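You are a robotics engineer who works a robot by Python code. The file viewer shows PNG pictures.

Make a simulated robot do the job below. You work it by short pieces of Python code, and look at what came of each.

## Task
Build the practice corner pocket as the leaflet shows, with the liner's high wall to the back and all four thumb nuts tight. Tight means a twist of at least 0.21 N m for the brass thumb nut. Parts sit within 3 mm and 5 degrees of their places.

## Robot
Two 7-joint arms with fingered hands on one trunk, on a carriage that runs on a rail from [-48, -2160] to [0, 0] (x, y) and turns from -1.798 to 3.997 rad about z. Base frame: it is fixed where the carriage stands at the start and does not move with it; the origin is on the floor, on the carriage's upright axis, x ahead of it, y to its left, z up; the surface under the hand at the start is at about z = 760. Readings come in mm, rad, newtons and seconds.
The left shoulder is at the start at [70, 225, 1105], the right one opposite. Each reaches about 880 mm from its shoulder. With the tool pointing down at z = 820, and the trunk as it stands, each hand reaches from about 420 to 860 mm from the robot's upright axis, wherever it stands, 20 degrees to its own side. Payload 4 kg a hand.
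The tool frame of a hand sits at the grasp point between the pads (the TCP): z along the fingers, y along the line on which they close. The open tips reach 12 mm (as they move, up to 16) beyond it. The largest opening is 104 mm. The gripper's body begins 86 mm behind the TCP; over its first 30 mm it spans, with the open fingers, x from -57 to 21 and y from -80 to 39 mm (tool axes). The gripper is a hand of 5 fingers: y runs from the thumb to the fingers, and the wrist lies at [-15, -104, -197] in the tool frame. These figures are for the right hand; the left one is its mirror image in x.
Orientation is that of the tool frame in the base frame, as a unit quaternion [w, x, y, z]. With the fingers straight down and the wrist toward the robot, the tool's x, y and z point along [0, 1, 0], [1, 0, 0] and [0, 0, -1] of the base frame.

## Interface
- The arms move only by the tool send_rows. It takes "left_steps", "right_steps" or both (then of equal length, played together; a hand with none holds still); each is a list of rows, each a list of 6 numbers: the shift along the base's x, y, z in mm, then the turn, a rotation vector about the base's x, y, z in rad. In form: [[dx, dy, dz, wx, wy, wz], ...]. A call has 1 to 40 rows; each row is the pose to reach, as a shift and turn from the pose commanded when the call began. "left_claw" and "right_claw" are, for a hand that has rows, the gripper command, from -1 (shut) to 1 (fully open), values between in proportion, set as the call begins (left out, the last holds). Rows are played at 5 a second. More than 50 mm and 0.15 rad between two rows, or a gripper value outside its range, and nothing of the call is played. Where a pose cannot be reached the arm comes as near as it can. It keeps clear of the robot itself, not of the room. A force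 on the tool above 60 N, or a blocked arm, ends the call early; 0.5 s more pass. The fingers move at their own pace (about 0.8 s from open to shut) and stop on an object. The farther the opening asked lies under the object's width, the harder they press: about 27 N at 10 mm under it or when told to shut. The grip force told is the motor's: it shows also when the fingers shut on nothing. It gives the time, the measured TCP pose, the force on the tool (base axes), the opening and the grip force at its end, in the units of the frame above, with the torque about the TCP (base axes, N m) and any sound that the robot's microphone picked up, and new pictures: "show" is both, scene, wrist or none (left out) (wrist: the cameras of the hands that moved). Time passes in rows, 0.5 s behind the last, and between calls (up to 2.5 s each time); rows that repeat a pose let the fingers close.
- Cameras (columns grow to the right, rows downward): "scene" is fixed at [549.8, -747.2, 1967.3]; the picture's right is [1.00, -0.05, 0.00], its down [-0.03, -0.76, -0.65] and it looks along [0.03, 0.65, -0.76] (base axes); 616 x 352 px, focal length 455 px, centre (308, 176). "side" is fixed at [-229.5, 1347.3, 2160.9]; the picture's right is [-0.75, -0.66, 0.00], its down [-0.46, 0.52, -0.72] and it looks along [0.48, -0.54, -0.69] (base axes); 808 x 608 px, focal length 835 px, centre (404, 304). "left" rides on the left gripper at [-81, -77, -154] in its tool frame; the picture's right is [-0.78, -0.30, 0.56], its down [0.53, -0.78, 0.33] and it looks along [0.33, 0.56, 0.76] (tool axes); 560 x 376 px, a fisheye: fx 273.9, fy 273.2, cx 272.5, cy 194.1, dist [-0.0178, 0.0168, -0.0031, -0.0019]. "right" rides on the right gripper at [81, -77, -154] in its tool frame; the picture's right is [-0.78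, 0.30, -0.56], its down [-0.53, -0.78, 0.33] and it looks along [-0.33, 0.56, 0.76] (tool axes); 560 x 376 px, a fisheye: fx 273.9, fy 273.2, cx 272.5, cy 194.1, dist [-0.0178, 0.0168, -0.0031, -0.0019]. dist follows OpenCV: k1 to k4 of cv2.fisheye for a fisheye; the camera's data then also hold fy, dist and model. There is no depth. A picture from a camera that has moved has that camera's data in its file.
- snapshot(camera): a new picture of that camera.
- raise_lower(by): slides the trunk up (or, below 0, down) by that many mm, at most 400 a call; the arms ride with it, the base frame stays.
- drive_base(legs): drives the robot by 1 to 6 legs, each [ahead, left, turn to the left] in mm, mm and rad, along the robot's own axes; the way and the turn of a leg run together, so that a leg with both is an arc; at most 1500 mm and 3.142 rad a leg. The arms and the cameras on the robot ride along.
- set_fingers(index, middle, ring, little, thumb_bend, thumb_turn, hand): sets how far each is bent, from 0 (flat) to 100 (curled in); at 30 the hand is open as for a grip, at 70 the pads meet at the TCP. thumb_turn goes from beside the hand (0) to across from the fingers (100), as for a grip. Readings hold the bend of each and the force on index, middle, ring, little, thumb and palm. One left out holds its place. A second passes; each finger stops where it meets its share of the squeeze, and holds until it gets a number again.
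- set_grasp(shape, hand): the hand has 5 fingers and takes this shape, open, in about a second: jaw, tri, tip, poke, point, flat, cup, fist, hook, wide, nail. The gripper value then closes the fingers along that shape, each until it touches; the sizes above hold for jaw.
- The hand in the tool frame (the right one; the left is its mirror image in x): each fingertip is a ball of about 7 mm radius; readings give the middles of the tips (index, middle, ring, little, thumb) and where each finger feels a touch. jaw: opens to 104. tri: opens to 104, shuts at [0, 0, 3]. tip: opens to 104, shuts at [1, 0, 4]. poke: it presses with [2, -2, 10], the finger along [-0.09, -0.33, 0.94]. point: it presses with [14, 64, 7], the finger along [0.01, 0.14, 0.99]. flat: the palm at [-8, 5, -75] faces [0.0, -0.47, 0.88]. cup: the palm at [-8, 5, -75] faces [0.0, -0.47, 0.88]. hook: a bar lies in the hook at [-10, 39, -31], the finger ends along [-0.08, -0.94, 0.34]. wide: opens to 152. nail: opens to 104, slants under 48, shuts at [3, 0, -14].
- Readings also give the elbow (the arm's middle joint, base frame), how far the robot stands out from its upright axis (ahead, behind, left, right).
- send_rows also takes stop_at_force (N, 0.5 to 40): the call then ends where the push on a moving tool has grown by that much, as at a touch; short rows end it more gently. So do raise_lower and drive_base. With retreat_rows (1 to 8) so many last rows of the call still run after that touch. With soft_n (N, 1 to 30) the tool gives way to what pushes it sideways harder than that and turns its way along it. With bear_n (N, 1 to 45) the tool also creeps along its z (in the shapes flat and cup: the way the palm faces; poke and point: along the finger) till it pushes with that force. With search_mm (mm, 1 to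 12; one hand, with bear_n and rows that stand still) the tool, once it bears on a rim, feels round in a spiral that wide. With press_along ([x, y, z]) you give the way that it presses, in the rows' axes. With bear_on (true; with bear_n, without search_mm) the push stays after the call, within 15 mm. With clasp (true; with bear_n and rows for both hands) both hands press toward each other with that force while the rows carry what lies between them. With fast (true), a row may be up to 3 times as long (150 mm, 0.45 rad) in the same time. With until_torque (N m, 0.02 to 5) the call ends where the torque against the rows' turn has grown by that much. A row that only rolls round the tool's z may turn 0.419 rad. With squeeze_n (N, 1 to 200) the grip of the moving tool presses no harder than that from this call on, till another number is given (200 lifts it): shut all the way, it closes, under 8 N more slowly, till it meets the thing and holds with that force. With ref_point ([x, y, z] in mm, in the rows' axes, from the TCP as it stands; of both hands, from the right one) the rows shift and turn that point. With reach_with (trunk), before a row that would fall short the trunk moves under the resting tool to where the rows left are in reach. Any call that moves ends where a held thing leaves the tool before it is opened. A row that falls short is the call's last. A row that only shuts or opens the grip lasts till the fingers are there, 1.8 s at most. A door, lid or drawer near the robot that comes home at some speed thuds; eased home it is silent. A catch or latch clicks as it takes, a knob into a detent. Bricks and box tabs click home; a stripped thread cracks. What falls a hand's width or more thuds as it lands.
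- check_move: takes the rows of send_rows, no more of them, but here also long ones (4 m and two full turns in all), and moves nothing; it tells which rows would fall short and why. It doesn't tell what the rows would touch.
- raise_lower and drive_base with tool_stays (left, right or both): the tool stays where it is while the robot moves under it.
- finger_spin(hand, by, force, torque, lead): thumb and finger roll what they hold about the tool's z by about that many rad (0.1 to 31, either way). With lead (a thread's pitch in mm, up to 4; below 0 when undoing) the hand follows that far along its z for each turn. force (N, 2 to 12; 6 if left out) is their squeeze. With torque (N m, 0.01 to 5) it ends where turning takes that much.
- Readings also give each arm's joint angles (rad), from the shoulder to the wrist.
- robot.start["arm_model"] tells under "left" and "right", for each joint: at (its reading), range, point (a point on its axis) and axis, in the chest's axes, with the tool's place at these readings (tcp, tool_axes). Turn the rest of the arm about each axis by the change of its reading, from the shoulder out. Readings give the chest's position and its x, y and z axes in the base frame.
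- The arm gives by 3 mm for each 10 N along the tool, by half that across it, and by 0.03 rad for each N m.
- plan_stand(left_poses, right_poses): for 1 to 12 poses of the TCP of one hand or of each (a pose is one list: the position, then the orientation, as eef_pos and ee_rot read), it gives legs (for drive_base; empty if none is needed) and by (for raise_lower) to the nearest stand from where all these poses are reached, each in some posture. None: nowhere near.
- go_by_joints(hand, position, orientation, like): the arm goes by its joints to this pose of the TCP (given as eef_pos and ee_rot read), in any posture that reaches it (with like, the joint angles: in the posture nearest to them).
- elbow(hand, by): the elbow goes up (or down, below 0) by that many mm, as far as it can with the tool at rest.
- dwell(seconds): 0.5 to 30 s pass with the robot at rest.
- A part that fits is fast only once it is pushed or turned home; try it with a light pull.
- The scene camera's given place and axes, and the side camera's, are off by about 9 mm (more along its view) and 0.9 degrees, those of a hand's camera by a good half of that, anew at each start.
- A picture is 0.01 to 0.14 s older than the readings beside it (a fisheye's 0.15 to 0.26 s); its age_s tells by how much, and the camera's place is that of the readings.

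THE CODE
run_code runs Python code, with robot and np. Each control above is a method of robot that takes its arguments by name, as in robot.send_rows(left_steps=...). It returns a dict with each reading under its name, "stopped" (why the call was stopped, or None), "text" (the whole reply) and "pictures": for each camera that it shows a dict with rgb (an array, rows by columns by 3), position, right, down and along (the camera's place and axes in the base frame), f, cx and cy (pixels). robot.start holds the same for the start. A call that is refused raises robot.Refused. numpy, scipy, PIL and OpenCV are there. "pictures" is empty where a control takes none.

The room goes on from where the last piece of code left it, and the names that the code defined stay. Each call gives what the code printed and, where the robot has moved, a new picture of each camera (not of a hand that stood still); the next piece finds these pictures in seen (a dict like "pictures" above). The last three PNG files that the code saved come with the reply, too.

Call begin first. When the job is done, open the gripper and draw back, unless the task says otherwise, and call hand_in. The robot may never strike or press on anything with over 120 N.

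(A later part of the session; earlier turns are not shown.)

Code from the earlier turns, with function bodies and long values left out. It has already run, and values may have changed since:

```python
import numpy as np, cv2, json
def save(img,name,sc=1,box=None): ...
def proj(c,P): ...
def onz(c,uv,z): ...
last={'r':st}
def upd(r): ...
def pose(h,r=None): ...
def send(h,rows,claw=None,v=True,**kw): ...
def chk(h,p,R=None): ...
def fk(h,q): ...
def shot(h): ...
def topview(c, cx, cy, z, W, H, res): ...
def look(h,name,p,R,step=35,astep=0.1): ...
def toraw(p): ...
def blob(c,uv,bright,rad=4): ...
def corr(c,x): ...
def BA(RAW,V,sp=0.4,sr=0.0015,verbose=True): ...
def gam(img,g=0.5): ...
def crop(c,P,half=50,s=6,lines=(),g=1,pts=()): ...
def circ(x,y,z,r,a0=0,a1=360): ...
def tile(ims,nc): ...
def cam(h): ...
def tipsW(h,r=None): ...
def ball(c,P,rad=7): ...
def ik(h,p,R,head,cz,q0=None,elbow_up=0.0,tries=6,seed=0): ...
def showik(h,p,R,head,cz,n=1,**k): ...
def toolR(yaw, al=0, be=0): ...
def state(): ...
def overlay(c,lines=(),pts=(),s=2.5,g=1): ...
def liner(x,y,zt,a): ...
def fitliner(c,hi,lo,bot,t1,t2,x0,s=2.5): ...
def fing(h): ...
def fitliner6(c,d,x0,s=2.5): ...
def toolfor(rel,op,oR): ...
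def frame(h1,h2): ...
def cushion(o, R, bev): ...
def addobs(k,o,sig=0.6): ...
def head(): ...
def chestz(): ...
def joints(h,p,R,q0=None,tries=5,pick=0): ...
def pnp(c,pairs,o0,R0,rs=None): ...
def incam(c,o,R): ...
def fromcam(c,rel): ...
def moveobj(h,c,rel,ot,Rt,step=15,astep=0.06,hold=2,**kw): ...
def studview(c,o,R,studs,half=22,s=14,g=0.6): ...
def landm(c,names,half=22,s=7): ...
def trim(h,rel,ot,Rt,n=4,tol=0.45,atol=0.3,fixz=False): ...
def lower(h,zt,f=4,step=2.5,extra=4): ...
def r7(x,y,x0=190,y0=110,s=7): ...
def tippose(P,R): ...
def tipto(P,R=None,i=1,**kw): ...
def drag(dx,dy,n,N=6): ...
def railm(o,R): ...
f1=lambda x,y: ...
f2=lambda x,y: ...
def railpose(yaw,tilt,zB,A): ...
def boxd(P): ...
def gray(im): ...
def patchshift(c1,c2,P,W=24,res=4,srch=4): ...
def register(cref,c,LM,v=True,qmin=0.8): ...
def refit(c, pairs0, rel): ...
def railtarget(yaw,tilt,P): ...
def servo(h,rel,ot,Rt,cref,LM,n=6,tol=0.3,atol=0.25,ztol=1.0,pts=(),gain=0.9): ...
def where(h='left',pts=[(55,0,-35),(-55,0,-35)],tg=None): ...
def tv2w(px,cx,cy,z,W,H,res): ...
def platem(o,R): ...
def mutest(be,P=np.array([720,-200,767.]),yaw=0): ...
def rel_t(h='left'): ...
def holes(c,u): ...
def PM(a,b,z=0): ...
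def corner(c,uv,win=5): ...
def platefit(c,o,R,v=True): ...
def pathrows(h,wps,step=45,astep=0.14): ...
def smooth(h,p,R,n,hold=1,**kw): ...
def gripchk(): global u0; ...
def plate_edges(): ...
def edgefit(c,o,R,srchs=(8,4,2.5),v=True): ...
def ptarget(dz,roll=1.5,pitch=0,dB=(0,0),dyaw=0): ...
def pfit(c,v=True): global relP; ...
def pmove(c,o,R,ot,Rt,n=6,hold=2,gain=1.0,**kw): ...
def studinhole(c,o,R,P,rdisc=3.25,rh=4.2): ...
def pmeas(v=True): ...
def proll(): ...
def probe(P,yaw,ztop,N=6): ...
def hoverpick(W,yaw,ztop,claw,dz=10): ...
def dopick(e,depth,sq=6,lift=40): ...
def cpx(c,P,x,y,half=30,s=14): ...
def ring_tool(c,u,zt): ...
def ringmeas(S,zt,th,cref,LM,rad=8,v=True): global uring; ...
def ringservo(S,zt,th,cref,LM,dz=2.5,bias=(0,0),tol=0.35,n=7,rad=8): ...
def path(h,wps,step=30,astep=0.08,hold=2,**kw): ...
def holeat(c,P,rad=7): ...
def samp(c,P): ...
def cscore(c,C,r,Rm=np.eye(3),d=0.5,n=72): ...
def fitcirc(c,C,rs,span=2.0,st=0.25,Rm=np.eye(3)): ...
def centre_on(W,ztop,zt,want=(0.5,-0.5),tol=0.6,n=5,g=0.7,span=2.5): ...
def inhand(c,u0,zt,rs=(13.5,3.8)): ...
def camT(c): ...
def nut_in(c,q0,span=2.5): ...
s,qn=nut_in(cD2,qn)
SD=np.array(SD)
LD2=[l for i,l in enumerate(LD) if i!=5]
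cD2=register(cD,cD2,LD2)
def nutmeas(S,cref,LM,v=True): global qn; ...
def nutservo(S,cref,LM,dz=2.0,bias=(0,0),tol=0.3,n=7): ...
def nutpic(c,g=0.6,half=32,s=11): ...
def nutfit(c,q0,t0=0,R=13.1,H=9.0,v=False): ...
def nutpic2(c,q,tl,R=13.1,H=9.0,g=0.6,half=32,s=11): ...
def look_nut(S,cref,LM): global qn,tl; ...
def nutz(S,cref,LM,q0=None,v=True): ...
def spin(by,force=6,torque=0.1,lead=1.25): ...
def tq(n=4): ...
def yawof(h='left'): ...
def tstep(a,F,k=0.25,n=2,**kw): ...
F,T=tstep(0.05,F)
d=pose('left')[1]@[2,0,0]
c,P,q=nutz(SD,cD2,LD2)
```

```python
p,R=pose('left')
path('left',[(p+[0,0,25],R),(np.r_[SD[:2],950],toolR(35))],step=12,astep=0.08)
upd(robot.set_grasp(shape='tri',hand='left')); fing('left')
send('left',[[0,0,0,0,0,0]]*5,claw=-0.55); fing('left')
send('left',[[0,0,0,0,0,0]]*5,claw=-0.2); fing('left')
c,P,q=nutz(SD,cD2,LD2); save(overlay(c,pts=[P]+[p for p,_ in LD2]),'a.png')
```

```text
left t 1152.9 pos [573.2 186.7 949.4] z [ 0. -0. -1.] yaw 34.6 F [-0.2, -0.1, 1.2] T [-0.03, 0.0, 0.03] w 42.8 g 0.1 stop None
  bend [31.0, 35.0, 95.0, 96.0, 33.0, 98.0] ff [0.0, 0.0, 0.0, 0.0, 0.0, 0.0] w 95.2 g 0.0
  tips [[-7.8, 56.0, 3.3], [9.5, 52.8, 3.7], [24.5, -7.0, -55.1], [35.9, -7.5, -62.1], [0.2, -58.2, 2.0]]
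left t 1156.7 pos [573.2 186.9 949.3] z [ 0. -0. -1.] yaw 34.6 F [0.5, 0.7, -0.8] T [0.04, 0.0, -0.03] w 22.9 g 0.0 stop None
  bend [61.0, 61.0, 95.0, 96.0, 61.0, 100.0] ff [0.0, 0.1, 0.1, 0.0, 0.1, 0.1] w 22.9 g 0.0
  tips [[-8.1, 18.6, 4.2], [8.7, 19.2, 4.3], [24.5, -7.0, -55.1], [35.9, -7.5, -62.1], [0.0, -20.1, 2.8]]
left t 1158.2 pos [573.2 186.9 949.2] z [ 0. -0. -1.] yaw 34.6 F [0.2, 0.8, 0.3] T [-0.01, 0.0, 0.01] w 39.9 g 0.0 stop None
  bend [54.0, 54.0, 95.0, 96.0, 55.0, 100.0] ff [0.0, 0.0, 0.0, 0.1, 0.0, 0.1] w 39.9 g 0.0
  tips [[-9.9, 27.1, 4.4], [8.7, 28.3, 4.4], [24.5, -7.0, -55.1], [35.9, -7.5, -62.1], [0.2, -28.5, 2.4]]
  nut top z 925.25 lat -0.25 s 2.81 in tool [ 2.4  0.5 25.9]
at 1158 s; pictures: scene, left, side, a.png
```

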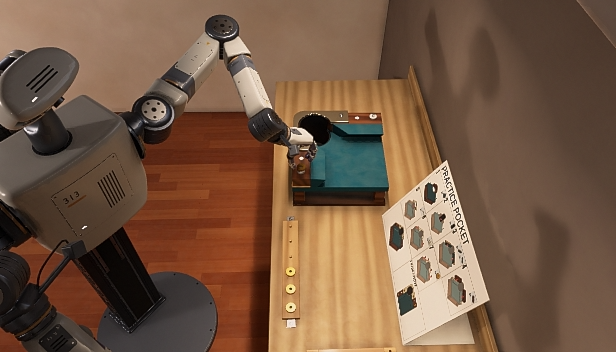

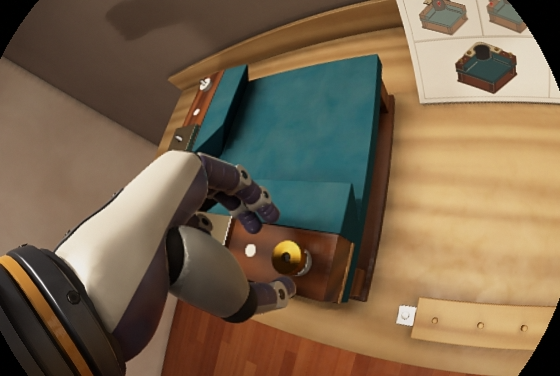

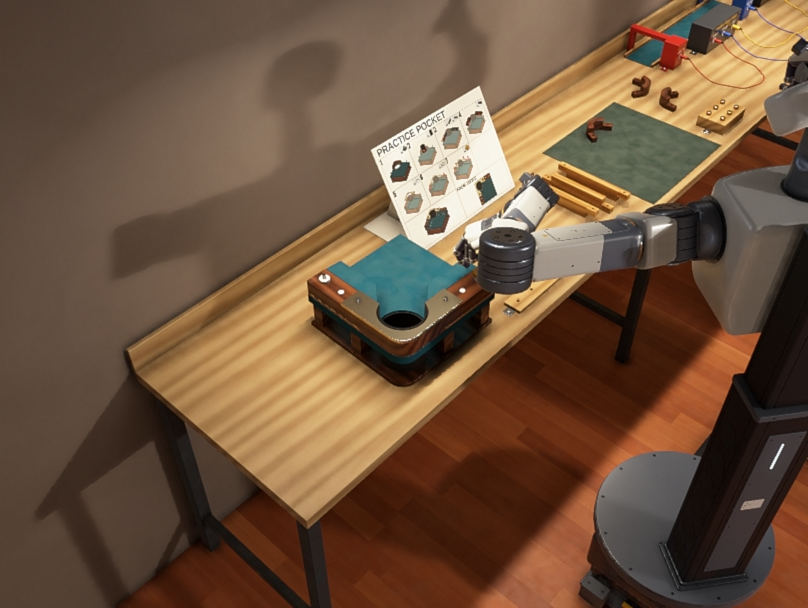

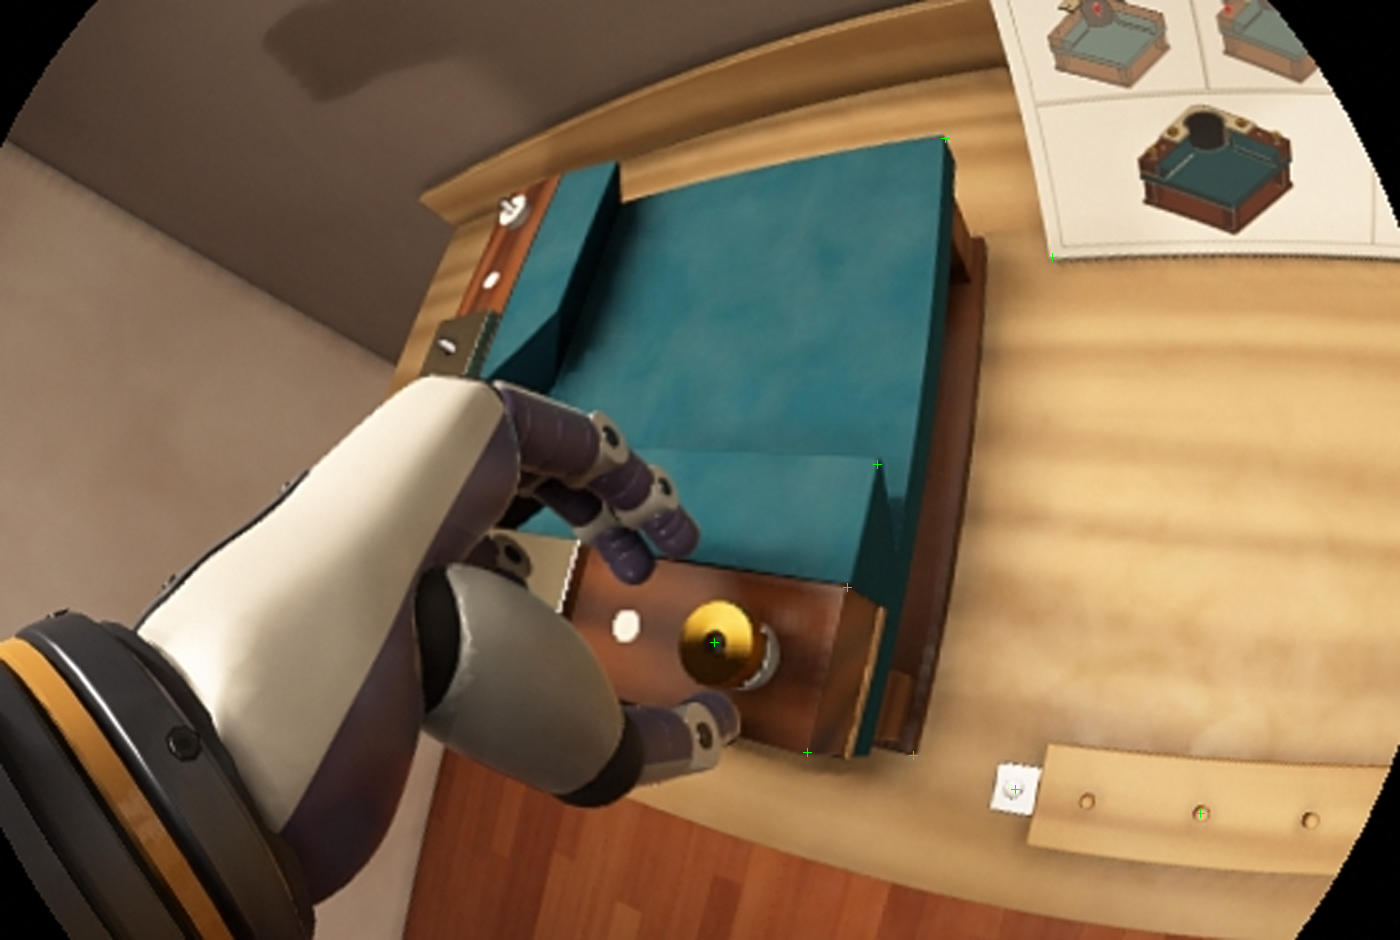

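```python
def seat_on(S,cref,LM,want=(0.2,0.5,-1.0),tol=0.6,n=6):
    for k in range(n):
        c,P,q=nutz(S,cref,LM); e=q-want
        if np.hypot(*e[:2])<tol and abs(e[2])<0.8: break
        if k<n-1:
            d=pose('left')[1]@e*(1 if np.linalg.norm(e)>4 else 0.7); m=int(np.linalg.norm(d)//4)+1
            if d[2]<-8: d[2]+=1.5
            send('left',[list(np.r_[d*(i+1)/m,0,0,0]) for i in range(m)]+[list(np.r_[d,0,0,0])]*3,v=False,**({'stop_at_force':3} if d[2]<-3 else {}))
            if last['r']['stopped']: print(last['r']['stopped'])
    return c,P,q
c,P,q=seat_on(SD,cD2,LD2)
send('left',[[0,0,0,0,0,0]]*6,claw=-1,squeeze_n=10); rel_t()
send('left',[[0,0,0,0,0,0]]*5,claw=-1,squeeze_n=200); rel_t(); print(tq(3))
c=cam('left'); save(crop(camT(c),np.array([0.3,0.1,5.5]),45,10,g=0.6),'b.png')
```

```text
nut top z 925.25 lat -0.25 s 2.79 in tool [ 2.3  0.5 25.9]
  nut top z 925.00 lat -0.50 s 2.35 in tool [-0.6 -0.8  0.7]
  nut top z 925.00 lat -0.25 s 2.42 in tool [ 0.4 -0.  -0.4]
left t 1163.7 pos [571.6 190.6 924. ] z [ 0. -0. -1.] yaw 34.6 F [-0.3, -0.8, 0.1] T [0.01, 0.0, 0.0] w 19.3 g 9.5 stop None
   touch-tip [[1.2, -4.4, 0.7], [-1.8, -4.8, -1.2], None, None, [0.5, 4.7, -0.1]] ff [4.5, 3.5, 0.1, 0.1, 8.2, 0.0] tips [[-8.9, 15.8, 3.3], [9.2, 16.7, 4.2], [-0.3, -19.5, 3.0]]
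left t 1164.8 pos [571.7 190.3 923.9] z [ 0.  0. -1.] yaw 34.7 F [-0.3, -1.7, 0.6] T [0.04, 0.02, 0.13] w 16.3 g 27.1 stop None
   touch-tip [[1.0, -3.2, 0.0], [-1.4, -3.4, -0.1], None, None, [0.1, 5.7, 0.2]] ff [11.5, 11.5, 0.0, 0.0, 23.8, 0.0] tips [[-10.9, 14.2, 4.2], [8.8, 15.7, 3.4], [-0.4, -18.3, 2.7]]
(array([ 0.13, -1.07,  0.5 ]), array([0.01, 0.03, 0.11]), np.float64(0.02943920288775949))
at 1166 s; pictures: scene, left, side, b.png
```

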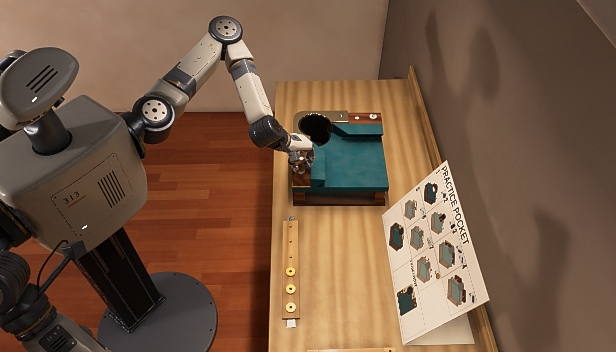

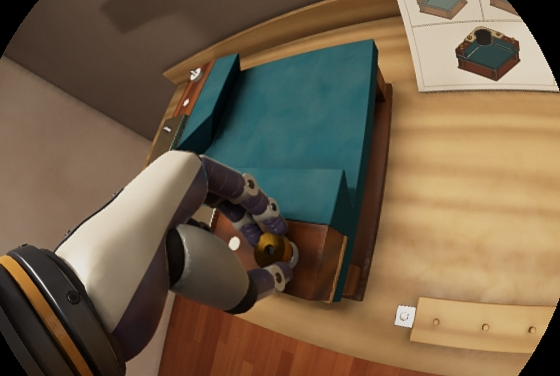

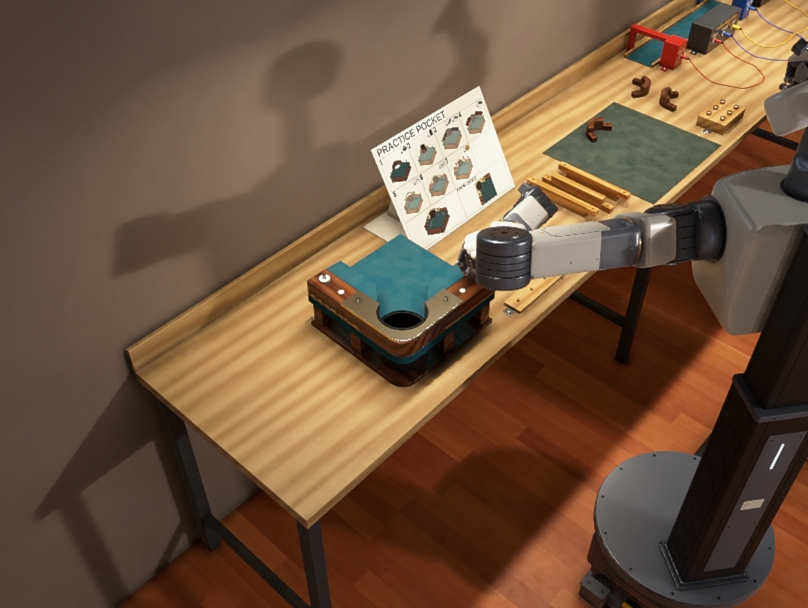

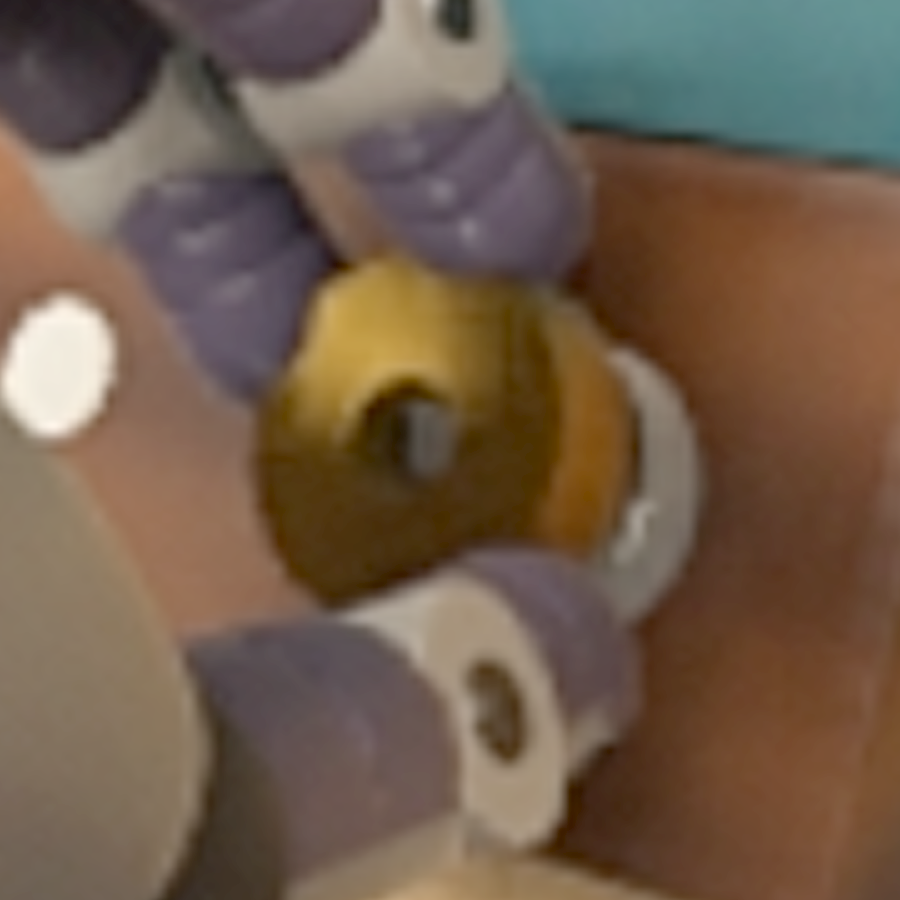

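```python
ims=[crop(camT(c),np.array([0.3,0.1,2]),25,14,g=0.6)]
F=np.zeros(3)
for k in range(7):
    F,T=tstep(0.05,F*(np.hypot(*F[:2])>2.5),k=0.08,n=3)
    if T>0.30 or np.hypot(*F[:2])>9: break
c=cam('left'); ims.append(crop(camT(c),np.array([0.3,0.1,2]),25,14,g=0.6)); save(tile(ims,2),'b.png')
```

```text
yaw 32.3 F [ 0.1 -0.3  0.4] Tz 0.157 ff [13.2, 12.5, 25.8] tips [[-11.0, 14.0, 4.3], [9.7, 14.2, 2.5], [-1.7, -18.2, 2.3]] 
yaw 29.3 F [-0.4 -0.5 -0.3] Tz 0.157 ff [14.1, 14.3, 28.0] tips [[-9.1, 14.6, 4.1], [8.8, 16.0, 2.9], [1.1, -17.9, 3.5]] 
yaw 26.6 F [-1.8  7.4  1.2] Tz 0.040 ff [17.5, 8.4, 27.1] tips [[-14.8, 14.0, 4.2], [6.9, 13.6, 2.8], [2.9, -16.9, 1.2]] 
yaw 23.3 F [-5.3  9.5  1.6] Tz -0.017 ff [17.8, 9.6, 25.6] tips [[-5.1, 17.7, 4.0], [9.6, 12.9, 3.4], [-2.9, -16.8, 2.3]]
at 1176 s; pictures: scene, left, side, b.png
```

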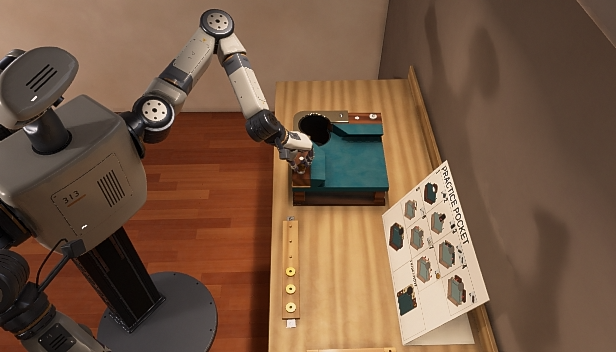

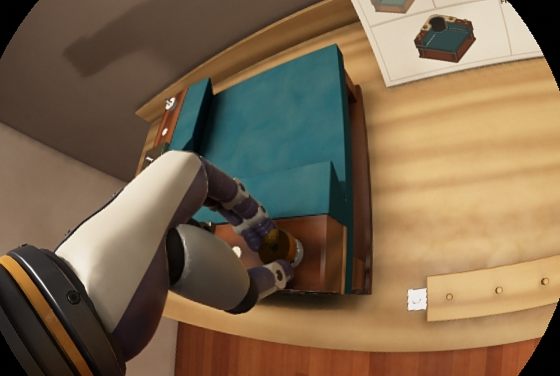

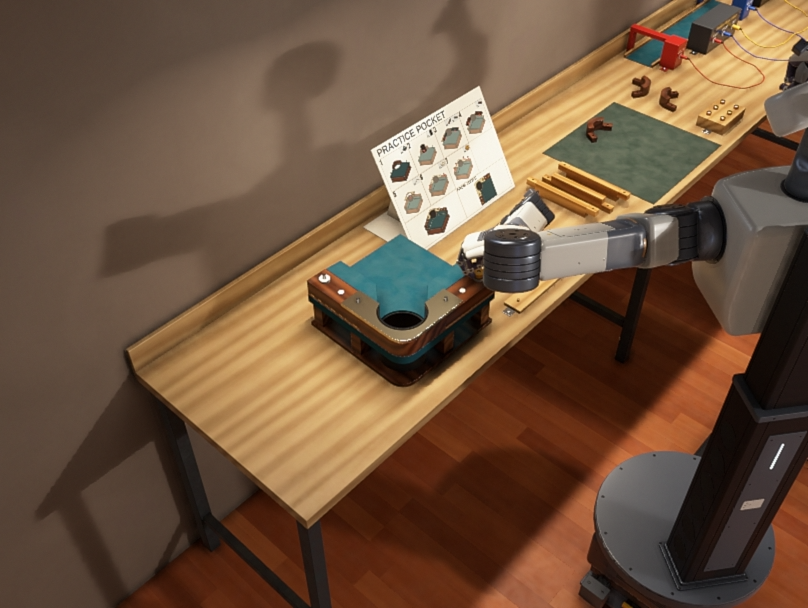

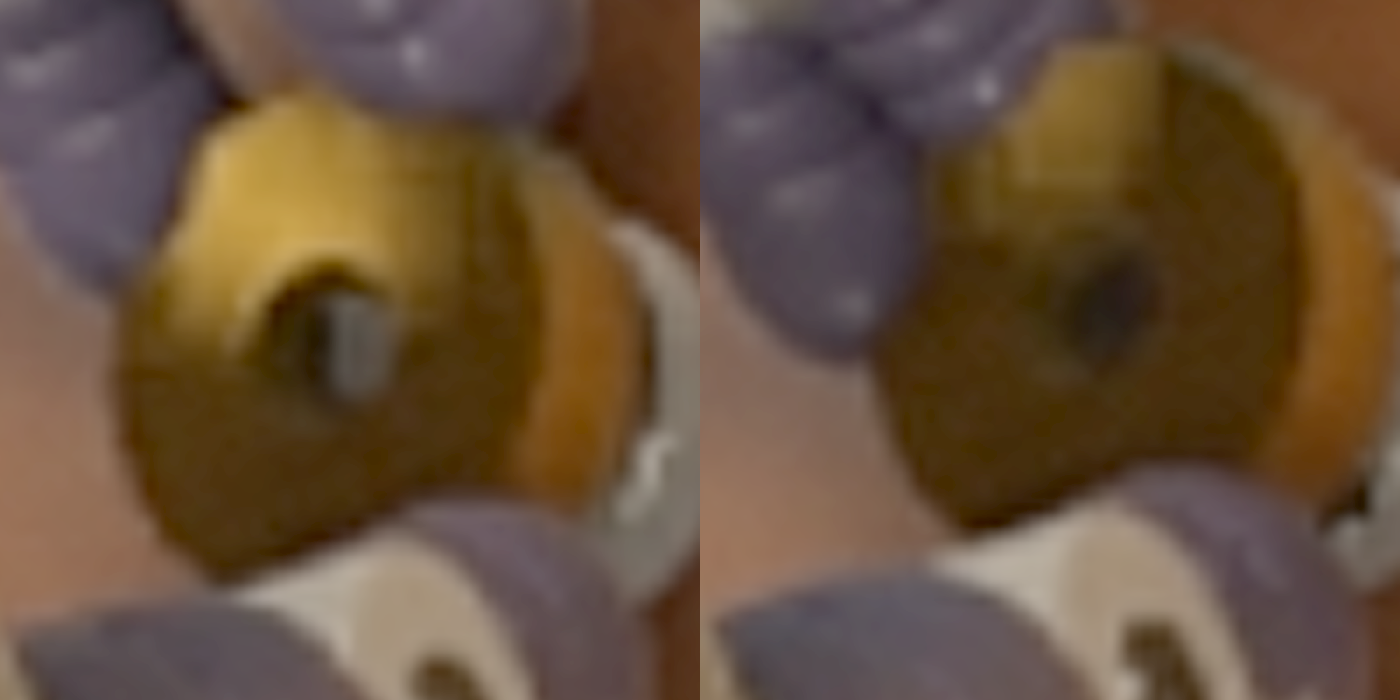

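```python
send('left',[[0,0,0,0,0,0]]*5,claw=-0.2); rel_t()
p,R=pose('left')
path('left',[(p+[0,0,22],R),(p+[0,0,22],toolR(15))],step=12,astep=0.08)
upd(robot.set_grasp(shape='tip',hand='left'))
send('left',[[0,0,0,0,0,0]]*5,claw=-0.3); fing('left')
c,P,q=seat_on(SD,cD2,LD2,want=(0.3,-0.3,-1.0))
spin(4,force=6,torque=0.27); rel_t()
c,P,q=nutz(SD,cD2,LD2); save(crop(c,P,32,11,lines=[circ(*P,13.15),circ(*P,3.8)],g=0.6),'b.png')
```

```text
left t 1178.9 pos [569.8 195.6 924.6] z [-0.  0. -1.] yaw 23.4 F [0.7, 0.3, 0.2] T [0.0, -0.01, 0.03] w 42.3 g 0.0 stop None
   touch-tip None ff [0.0, 0.1, 0.0, 0.0, 0.0, 0.1] tips [[-8.0, 28.6, 3.4], [9.8, 27.7, 3.3], [-1.4, -29.1, 4.0]]
left t 1180.2 pos [571.4 190.6 945.9] z [ 0.   -0.01 -1.  ] yaw 15.1 F [0.1, -0.5, 0.6] T [-0.01, -0.01, -0.01] w 42.3 g 0.0 stop None
left t 1183.3 pos [571.6 190.6 945.8] z [ 0.01 -0.01 -1.  ] yaw 15.1 F [0.8, 0.7, 0.1] T [-0.02, 0.0, 0.0] w 37.1 g 0.0 stop None
  bend [56.0, 93.0, 95.0, 96.0, 56.0, 100.0] ff [0.1, 0.1, 0.0, 0.0, 0.0, 0.0] w 37.1 g 0.0
  tips [[-1.1, 24.7, 4.4], [9.0, -4.1, -47.0], [24.8, -6.5, -54.6], [36.3, -7.6, -61.0], [0.4, -26.1, 2.8]]
  nut top z 924.50 lat 0.25 s 2.24 in tool [ 0.2  0.2 21.8]
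  nut top z 925.00 lat 0.25 s 2.06 in tool [ 0.3 -0.6  0.5]
  nut top z 925.00 lat 0.25 s 2.01 in tool [ 0.4 -0.5 -0.5]
left t 1253.0 pos [571.9 197.6 930.1] z [ 0.01 -0.01 -1.  ] yaw 35.1 F [-0.1, -0.1, -0.7] T [0.01, 0.0, 0.01] w 43.2 g 0.2 stop it turns too hard, or the strokes slip, at about 0.25 N m
   >> fingers rolled: 3.595
    ['fingers rolled: 3.595', 'strokes: 7', 'stopped: it turns too hard, or the strokes slip, at about 0.25 N m']
   touch-tip None ff [0.1, 0.0, 0.1, 0.0, 0.0, 0.1] tips [[-0.2, 29.4, 3.9], [9.0, -4.1, -47.0], [0.4, -30.0, 3.1]]
  nut top z 924.50 lat 0.00 s 2.08 in tool [-4.9 -2.5  5.8]
at 1253 s; pictures: scene, left, side, b.png
```

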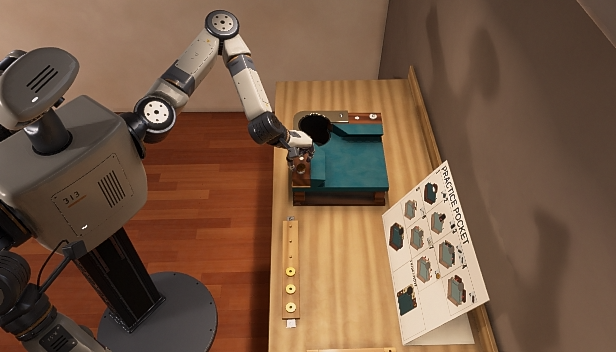

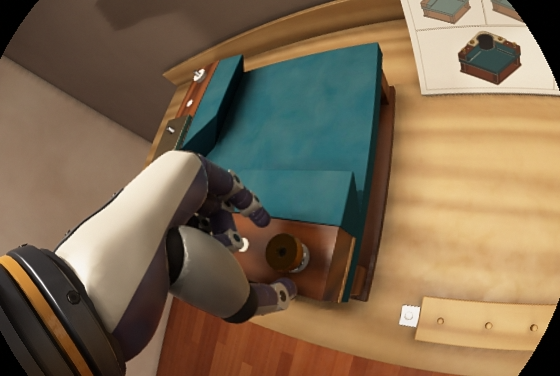

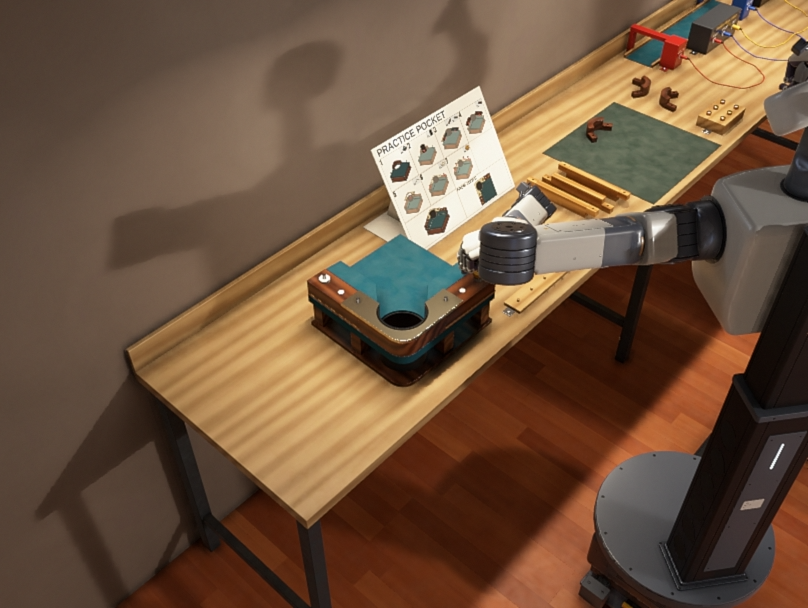

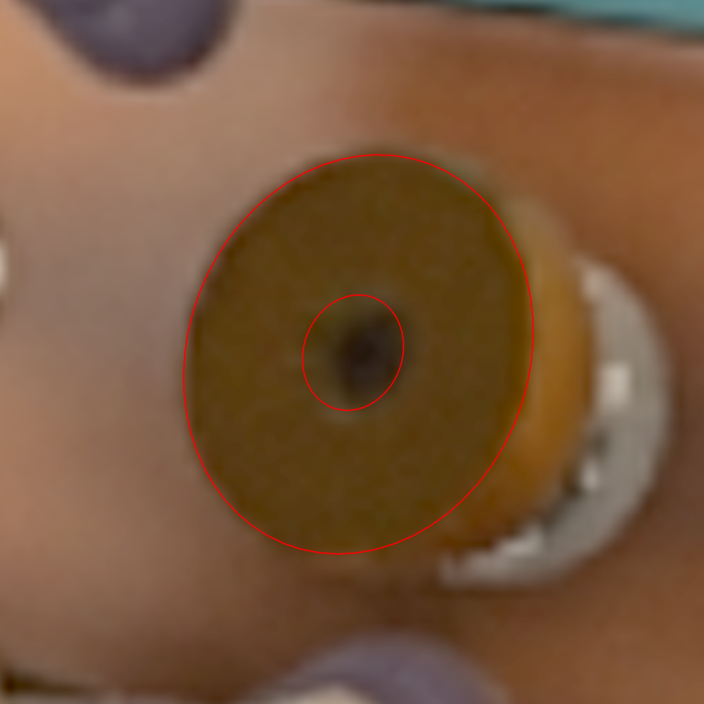

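```python
def tstep(a,n=3,dx=0,**kw):
    d=pose('left')[1]@[dx,0,0]
    send('left',[[d[0]/2,d[1]/2,0,0,0,-a/2]]+[[d[0],d[1],0,0,0,-a]],v=False,**kw); r=last['r']; F0,T0=np.array(r['left_force']),r['left_ft_torque'][2]; st=r['stopped']; tx=r['text']
    F,T,s=tq(n); r=last['r']; F=(F*n+F0)/(n+1); Ft=pose('left')[1].T@F
    print('yaw %.1f'%yawof(),'Ftool',np.round(Ft,1),'Tz %.3f (first %.2f sd %.3f)'%((T[2]*n+T0)/(n+1),T0,s),'ff',[r['left_finger forces'][i] for i in(0,1,4)],'tips',[r['left_fingertips'][i] for i in((0,4) if r['left_shape']!='tri' else (0,1,4))], st or '')
    for l in (tx+'\n'+r['text']).split('\n'):
        if any(k in l.lower() for k in ['sound','heard','crack','short']): print('   >>',l)
    return Ft,(T[2]*n+T0)/(n+1)
send('left',[[0,0,0,0,0,0]]*3,claw=-0.3,v=False)
c,P,q=seat_on(SD,cD2,LD2,want=(1.2,-0.5,-1.0),tol=0.45)
print('free',tq(4))
send('left',[[0,0,0,0,0,0]]*5,claw=-1,squeeze_n=10); rel_t()
F,T=tstep(0,claw=-1,squeeze_n=200)
Tm=T
for k in range(7):
    if abs(F[0])>7: break
    F,T=tstep(0.035,n=2)
    if T>0.27 or T<Tm-0.05: break
    Tm=max(T,Tm)
c=cam('left'); save(crop(camT(c),np.array([0.3,0.1,5.5]),45,10,g=0.6),'b.png')
send('left',[[0,0,0,0,0,0]]*4,claw=-0.3); c,P,q=nutz(SD,cD2,LD2)
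```

```text
nut top z 924.75 lat -0.25 s 2.09 in tool [-5.2 -2.8  5.4]
  nut top z 924.75 lat -0.25 s 2.06 in tool [ 0.2 -0.5 -1.9]
  nut top z 925.00 lat -0.25 s 2.03 in tool [ 1.  -1.2 -0.6]
  nut top z 924.50 lat 0.00 s 2.08 in tool [ 1.8 -0.6 -0.3]
  nut top z 925.00 lat -0.25 s 2.07 in tool [ 1.1  0.3 -1.8]
  nut top z 924.75 lat -0.25 s 2.12 in tool [ 1.8 -0.5 -0.3]
free (array([-0.55, -0.12, -0.05]), array([ 0.01, -0.  , -0.01]), np.float64(0.02598076211353316))
left t 1263.3 pos [573.2 189.5 923.8] z [ 0.01 -0.01 -1.  ] yaw 34.8 F [2.4, -0.8, 0.2] T [0.0, -0.01, -0.03] w 21.5 g 10.4 stop None
   touch-tip [[2.1, -3.0, 0.1], None, None, None, [-0.7, 4.5, -0.5]] ff [10.9, 0.1, 0.0, 0.1, 9.2, 0.0] tips [[-0.5, 16.7, 3.9], [8.1, -2.9, -58.5], [-0.1, -18.8, 3.7]]
yaw 34.7 Ftool [-2.2  0.1  0.3] Tz -0.095 (first -0.08 sd 0.028) ff [26.7, 0.0, 26.1] tips [[-0.2, 16.0, 4.0], [-0.6, -17.1, 2.6]] 
yaw 33.1 Ftool [-0.9 -0.3 -0.1] Tz -0.070 (first -0.06 sd 0.015) ff [25.8, 0.0, 26.1] tips [[-0.2, 16.0, 4.0], [-0.6, -17.1, 2.6]] 
yaw 30.9 Ftool [-0.1 -1.  -0.5] Tz -0.090 (first -0.08 sd 0.005) ff [24.8, 0.1, 25.5] tips [[-0.2, 16.0, 4.0], [-1.1, -17.8, 2.9]] 
yaw 29.2 Ftool [-0.9  1.5 -0.4] Tz -0.027 (first -0.07 sd 0.015) ff [26.0, 0.0, 24.8] tips [[-0.2, 16.0, 4.0], [-1.1, -18.4, 2.8]] 
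yaw 27.2 Ftool [-0.4 -0.5 -0.3] Tz 0.043 (first 0.03 sd 0.010) ff [24.9, 0.1, 25.1] tips [[-0.2, 16.0, 4.0], [-0.7, -18.4, 2.4]] 
yaw 25.2 Ftool [-1.6  1.7  0.2] Tz 0.120 (first 0.15 sd 0.025) ff [25.7, 0.0, 24.3] tips [[-0.2, 16.0, 4.0], [-1.8, -18.1, 3.1]] 
yaw 23.4 Ftool [-0.9  1.9  0. ] Tz 0.157 (first 0.16 sd 0.015) ff [25.8, 0.0, 24.6] tips [[-0.2, 16.0, 4.0], [-1.8, -18.1, 3.1]] 
yaw 21.6 Ftool [-0.8 -0.   0.3] Tz 0.247 (first 0.22 sd 0.010) ff [25.4, 0.0, 25.7] tips [[-0.2, 16.0, 4.0], [-1.8, -18.1, 3.1]] 
left t 1280.2 pos [573.4 189.9 924.2] z [ 0.   -0.01 -1.  ] yaw 21.2 F [0.1, -0.6, 0.1] T [0.0, 0.0, 0.02] w 37.1 g 0.0 stop None
  nut top z 924.75 lat 0.00 s 2.10 in tool [ 1.3 -0.7  0.5]
at 1280 s; pictures: scene, left, side, b.png
```

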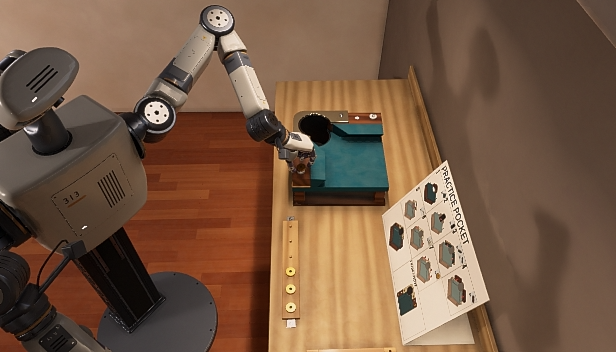

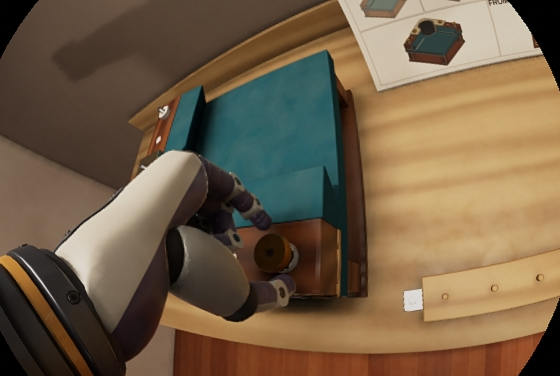

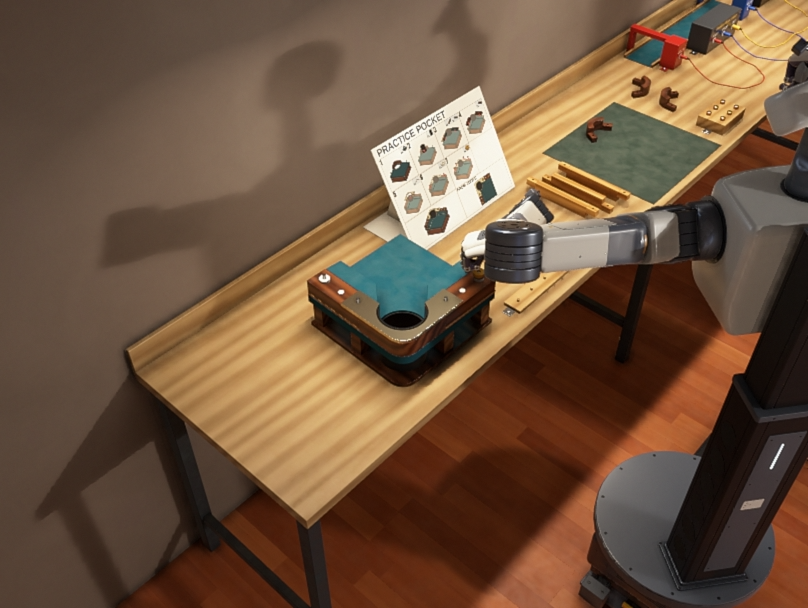

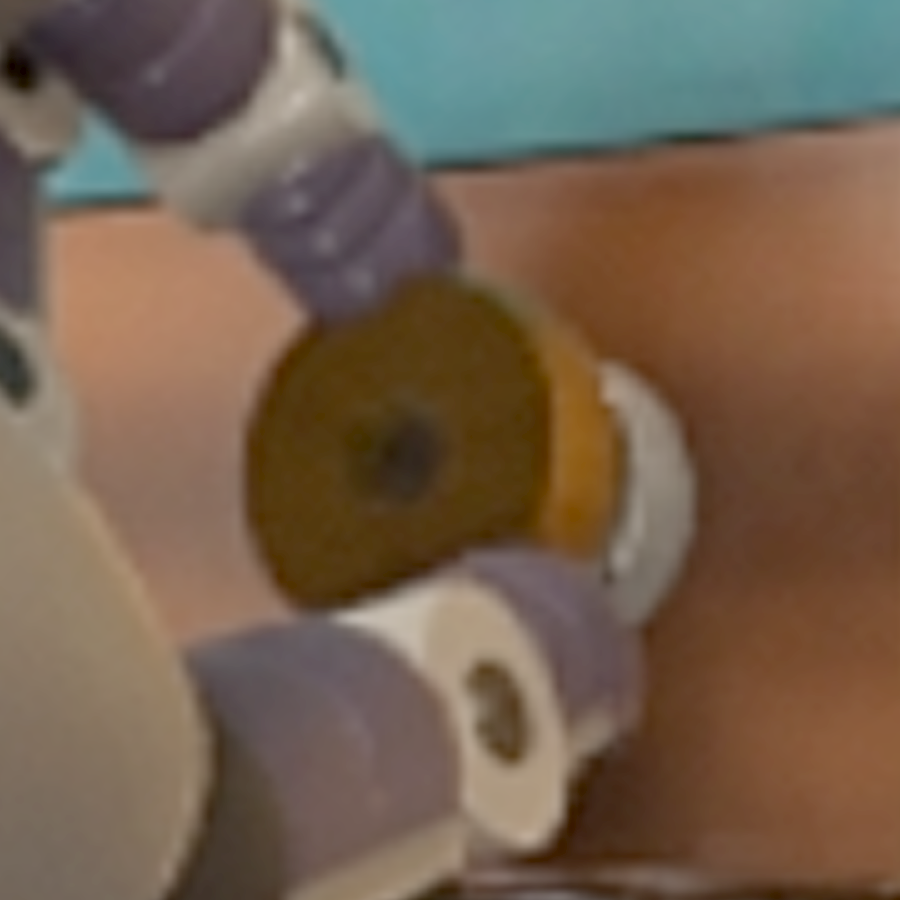

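```python
def tighten(S,cref,LM,goal=0.29,nmax=14,want=(1.4,-0.6,-1.0),seat=True):
    if seat: c,P,q=seat_on(S,cref,LM,want=want,tol=0.5)
    send('left',[[0,0,0,0,0,0]]*5,claw=-1,squeeze_n=10,v=False); rel_t()
    F,T=tstep(0,claw=-1,squeeze_n=200,n=2); Tm=T
    for k in range(nmax):
        if abs(F[0])>6.5: print('side force'); break
        F,T=tstep(0.04 if T<0.15 else 0.03,n=2 if T<0.2 else 4)
        if T>goal or T<Tm-0.06: break
        Tm=max(T,Tm)
    c=cam('left'); im=crop(camT(c),np.array([0.3,0.1,5.5]),35,10,g=0.6)
    send('left',[[0,0,0,0,0,0]]*4,claw=-0.3); c,P,q=nutz(S,cref,LM); print('free',tq(4))
    return im
im=tighten(SD,cD2,LD2); save(im,'b.png')
```

```text
nut top z 924.75 lat -0.25 s 2.10 in tool [ 1.2 -0.5  0.5]
  nut top z 925.00 lat 0.00 s 2.09 in tool [ 1.2 -0.7 -1.8]
  nut top z 925.00 lat 0.00 s 2.14 in tool [ 1.2 -0.7 -0.8]
   touch-tip [[-0.9, -4.7, -1.1], None, None, None, [-0.6, 5.2, 0.2]] ff [11.0, 0.0, 0.0, 0.0, 9.3, 0.1] tips [[-0.2, 16.7, 5.4], [7.7, -3.2, -57.9], [0.1, -19.1, 2.9]]
yaw 21.2 Ftool [1.9 1.2 0.1] Tz 0.067 (first 0.04 sd 0.010) ff [25.8, 0.1, 24.7] tips [[0.7, 15.8, 4.4], [0.8, -18.0, 3.0]] 
yaw 19.1 Ftool [ 2.1  0.3 -0.1] Tz 0.083 (first 0.06 sd 0.025) ff [26.1, 0.1, 25.0] tips [[0.7, 15.8, 4.4], [-1.3, -18.2, 2.5]] 
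yaw 17.0 Ftool [ 3.   1.3 -0.9] Tz 0.163 (first 0.12 sd 0.025) ff [27.2, 0.0, 25.7] tips [[0.7, 15.8, 4.4], [-1.3, -18.2, 2.5]] 
yaw 15.0 Ftool [ 2.3  0.8 -0.2] Tz 0.220 (first 0.21 sd 0.005) ff [28.2, 0.0, 26.6] tips [[0.7, 15.8, 4.4], [-1.8, -17.0, 3.4]] 
yaw 13.6 Ftool [ 2.5  0.7 -0.2] Tz 0.280 (first 0.26 sd 0.017) ff [29.0, 0.0, 27.3] tips [[0.7, 15.8, 4.4], [-1.2, -18.2, 2.5]] 
yaw 11.9 Ftool [ 0.3  0.1 -2.6] Tz 0.312 (first 0.31 sd 0.013) ff [28.9, 0.0, 28.9] tips [[-1.2, 16.3, 3.5], [1.1, -17.6, 1.8]] 
left t 1298.3 pos [574.1 190.  921.4] z [ 0.   -0.01 -1.  ] yaw 11.3 F [-0.4, 0.1, -0.6] T [0.01, -0.01, -0.04] w 39.0 g 0.0 stop None
  nut top z 925.00 lat 0.50 s 2.08 in tool [ 1.4 -1.2 -2.2]
free (array([0.2 , 0.25, 0.08]), array([-0.01, -0.01,  0.01]), np.float64(0.02165063509461097))
at 1300 s; pictures: scene, left, side, b.png
```

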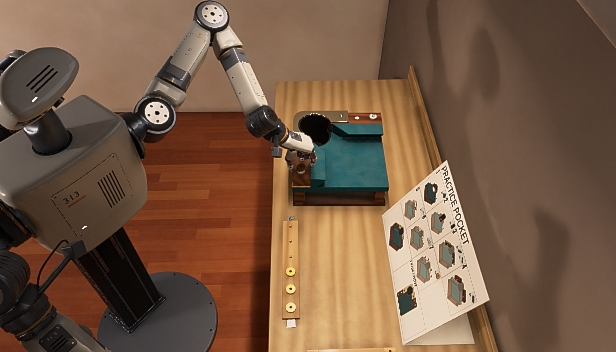

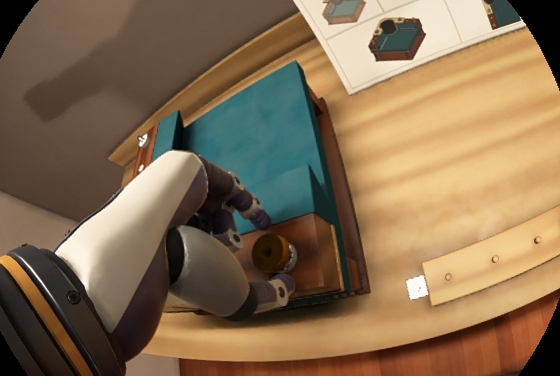

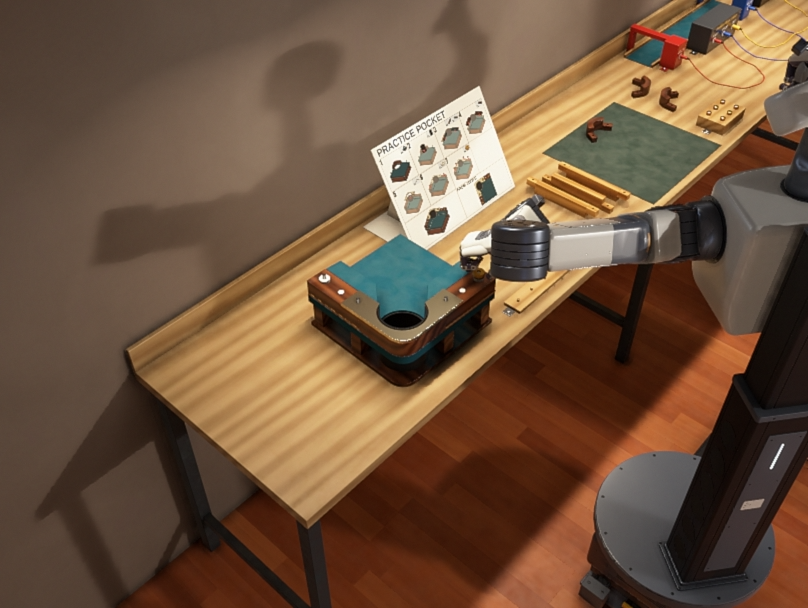

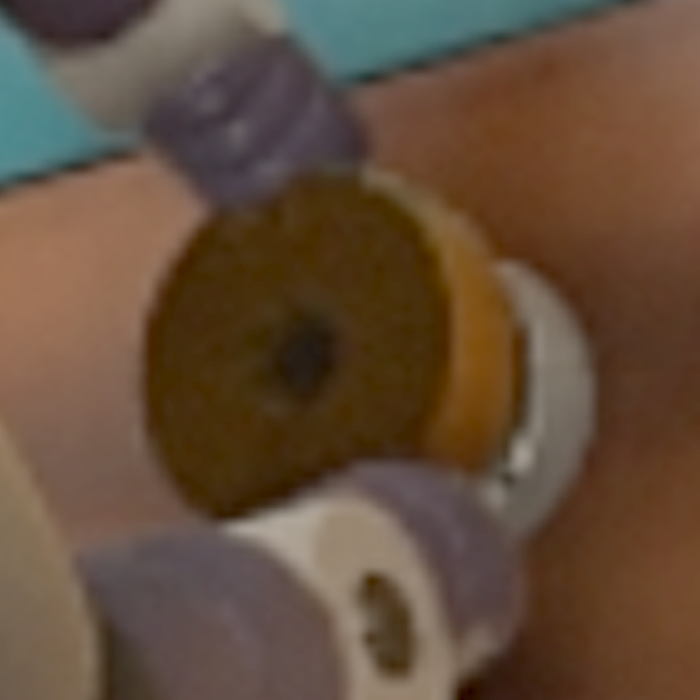

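```python
def picknut(W,yaw,via):
    global qn,tl
    p,R=pose('left'); W=np.array(W,float); R2=toolR(yaw)
    path('left',[(p+[0,0,20],R),(np.r_[p[:2],975],R)],step=12,hold=0,claw=-0.2,v=False)
    path('left',via+[([W[0]+20,W[1],880],R2),([W[0],W[1],830],R2)],step=35,v=False)
    path('left',[([W[0],W[1],806],R2)],step=12,hold=4)
    def meas(zs):
        c=cam('left'); zt=np.mean(zs); q0=ring_tool(c,holeat(c,np.r_[meas.W[:2],786]),zt); s,q=nut_in(c,np.r_[q0[:2],zt],3.0); meas.W=onz(c,proj(camT(c),q)[0],786); print('  in tool',np.round(q,1),'s %.2f'%s,'W',np.round(meas.W,1)); return c,q
    meas.W=W; zs=[pose('left')[0][2]-786]; c,q=meas(zs)
    for k,zt in enumerate([12,-0.5,-0.5,-0.5]):
        e=q-[0.7,-0.3,zt]
        if k>=2 and np.hypot(*e[:2])<0.8 and abs(e[2])<0.7: break
        d=pose('left')[1]@e*(1 if k<2 else 0.7); m=int(np.linalg.norm(d)//3)+1
        send('left',[list(np.r_[d*(i+1)/m,0,0,0]) for i in range(m)]+[list(np.r_[d,0,0,0])]*3,v=False,**({'stop_at_force':3} if k<2 else {}))
        if last['r']['stopped']: print(last['r']['stopped']); zs=[]
        zs=[z+d[2] for z in zs]+[pose('left')[0][2]-786]; c,q=meas(zs)
    if np.hypot(*(q[:2]-[0.7,-0.3]))>1.6: raise RuntimeError('not centred')
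    send('left',[[0,0,0,0,0,0]]*8,claw=-1,squeeze_n=6); rel_t()
    send('left',[[0,0,2*(i+1),0,0,0] for i in range(8)]+[[0,0,24,0,0,0],[0,0,32,0,0,0]]+[[0,0,40,0,0,0]]*3); rel_t()
    c=cam('left'); qn,tl,s=nutfit(c,[0.4,0.2,-0.5],R=13.15,H=9.3); print('held',qn,tl,s)
    return c
c=picknut([530.3,-91],-35,[([590,60,975],toolR(-8))]); save(nutpic2(c,qn,tl),'b.png')
```

```text
left t 1306.3 pos [529.8 -89.8 805.4] z [ 0.  0. -1.] yaw -35.0 F [0.2, 0.0, -0.2] T [0.02, 0.0, 0.0] w 42.0 g 0.0 stop None
  in tool [-1.7  0.5 19.4] s 3.34 W [529.5 -92.7 786. ]
  in tool [-0.  -0.3 12.5] s 3.20 W [530.  -91.3 786. ]
  in tool [ 0.7 -1.  -0.3] s 3.08 W [530.4 -92.  786. ]
left t 1312.4 pos [527.7 -93.1 786.1] z [ 0.  0. -1.] yaw -35.0 F [-0.7, 0.3, -0.2] T [-0.02, -0.03, -0.02] w 24.2 g 5.5 stop None
   touch-tip [[0.5, -5.2, -0.4], None, None, None, [0.9, 5.5, -0.4]] ff [4.4, 0.1, 0.0, 0.1, 4.4, 0.0] tips [[-1.1, 17.9, 4.1], [9.3, -1.5, -58.4], [-0.3, -18.3, 3.0]]
left t 1315.2 pos [528.1 -92.7 825.2] z [ 0.  0. -1.] yaw -35.0 F [-0.2, 0.5, -0.3] T [0.02, 0.03, 0.02] w 24.2 g 5.9 stop None
   touch-tip [[0.2, -4.5, 0.5], None, None, None, [1.2, 5.0, -0.5]] ff [4.4, 0.1, 0.0, 0.0, 4.3, 0.0] tips [[-1.1, 17.9, 4.1], [9.3, -1.5, -58.4], [-0.3, -18.3, 3.0]]
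held [ 1.28 -0.49 -0.5 ] -2.1518411740190464 1.7861061432366367
at 1315 s; pictures: scene, left, side, b.png
```

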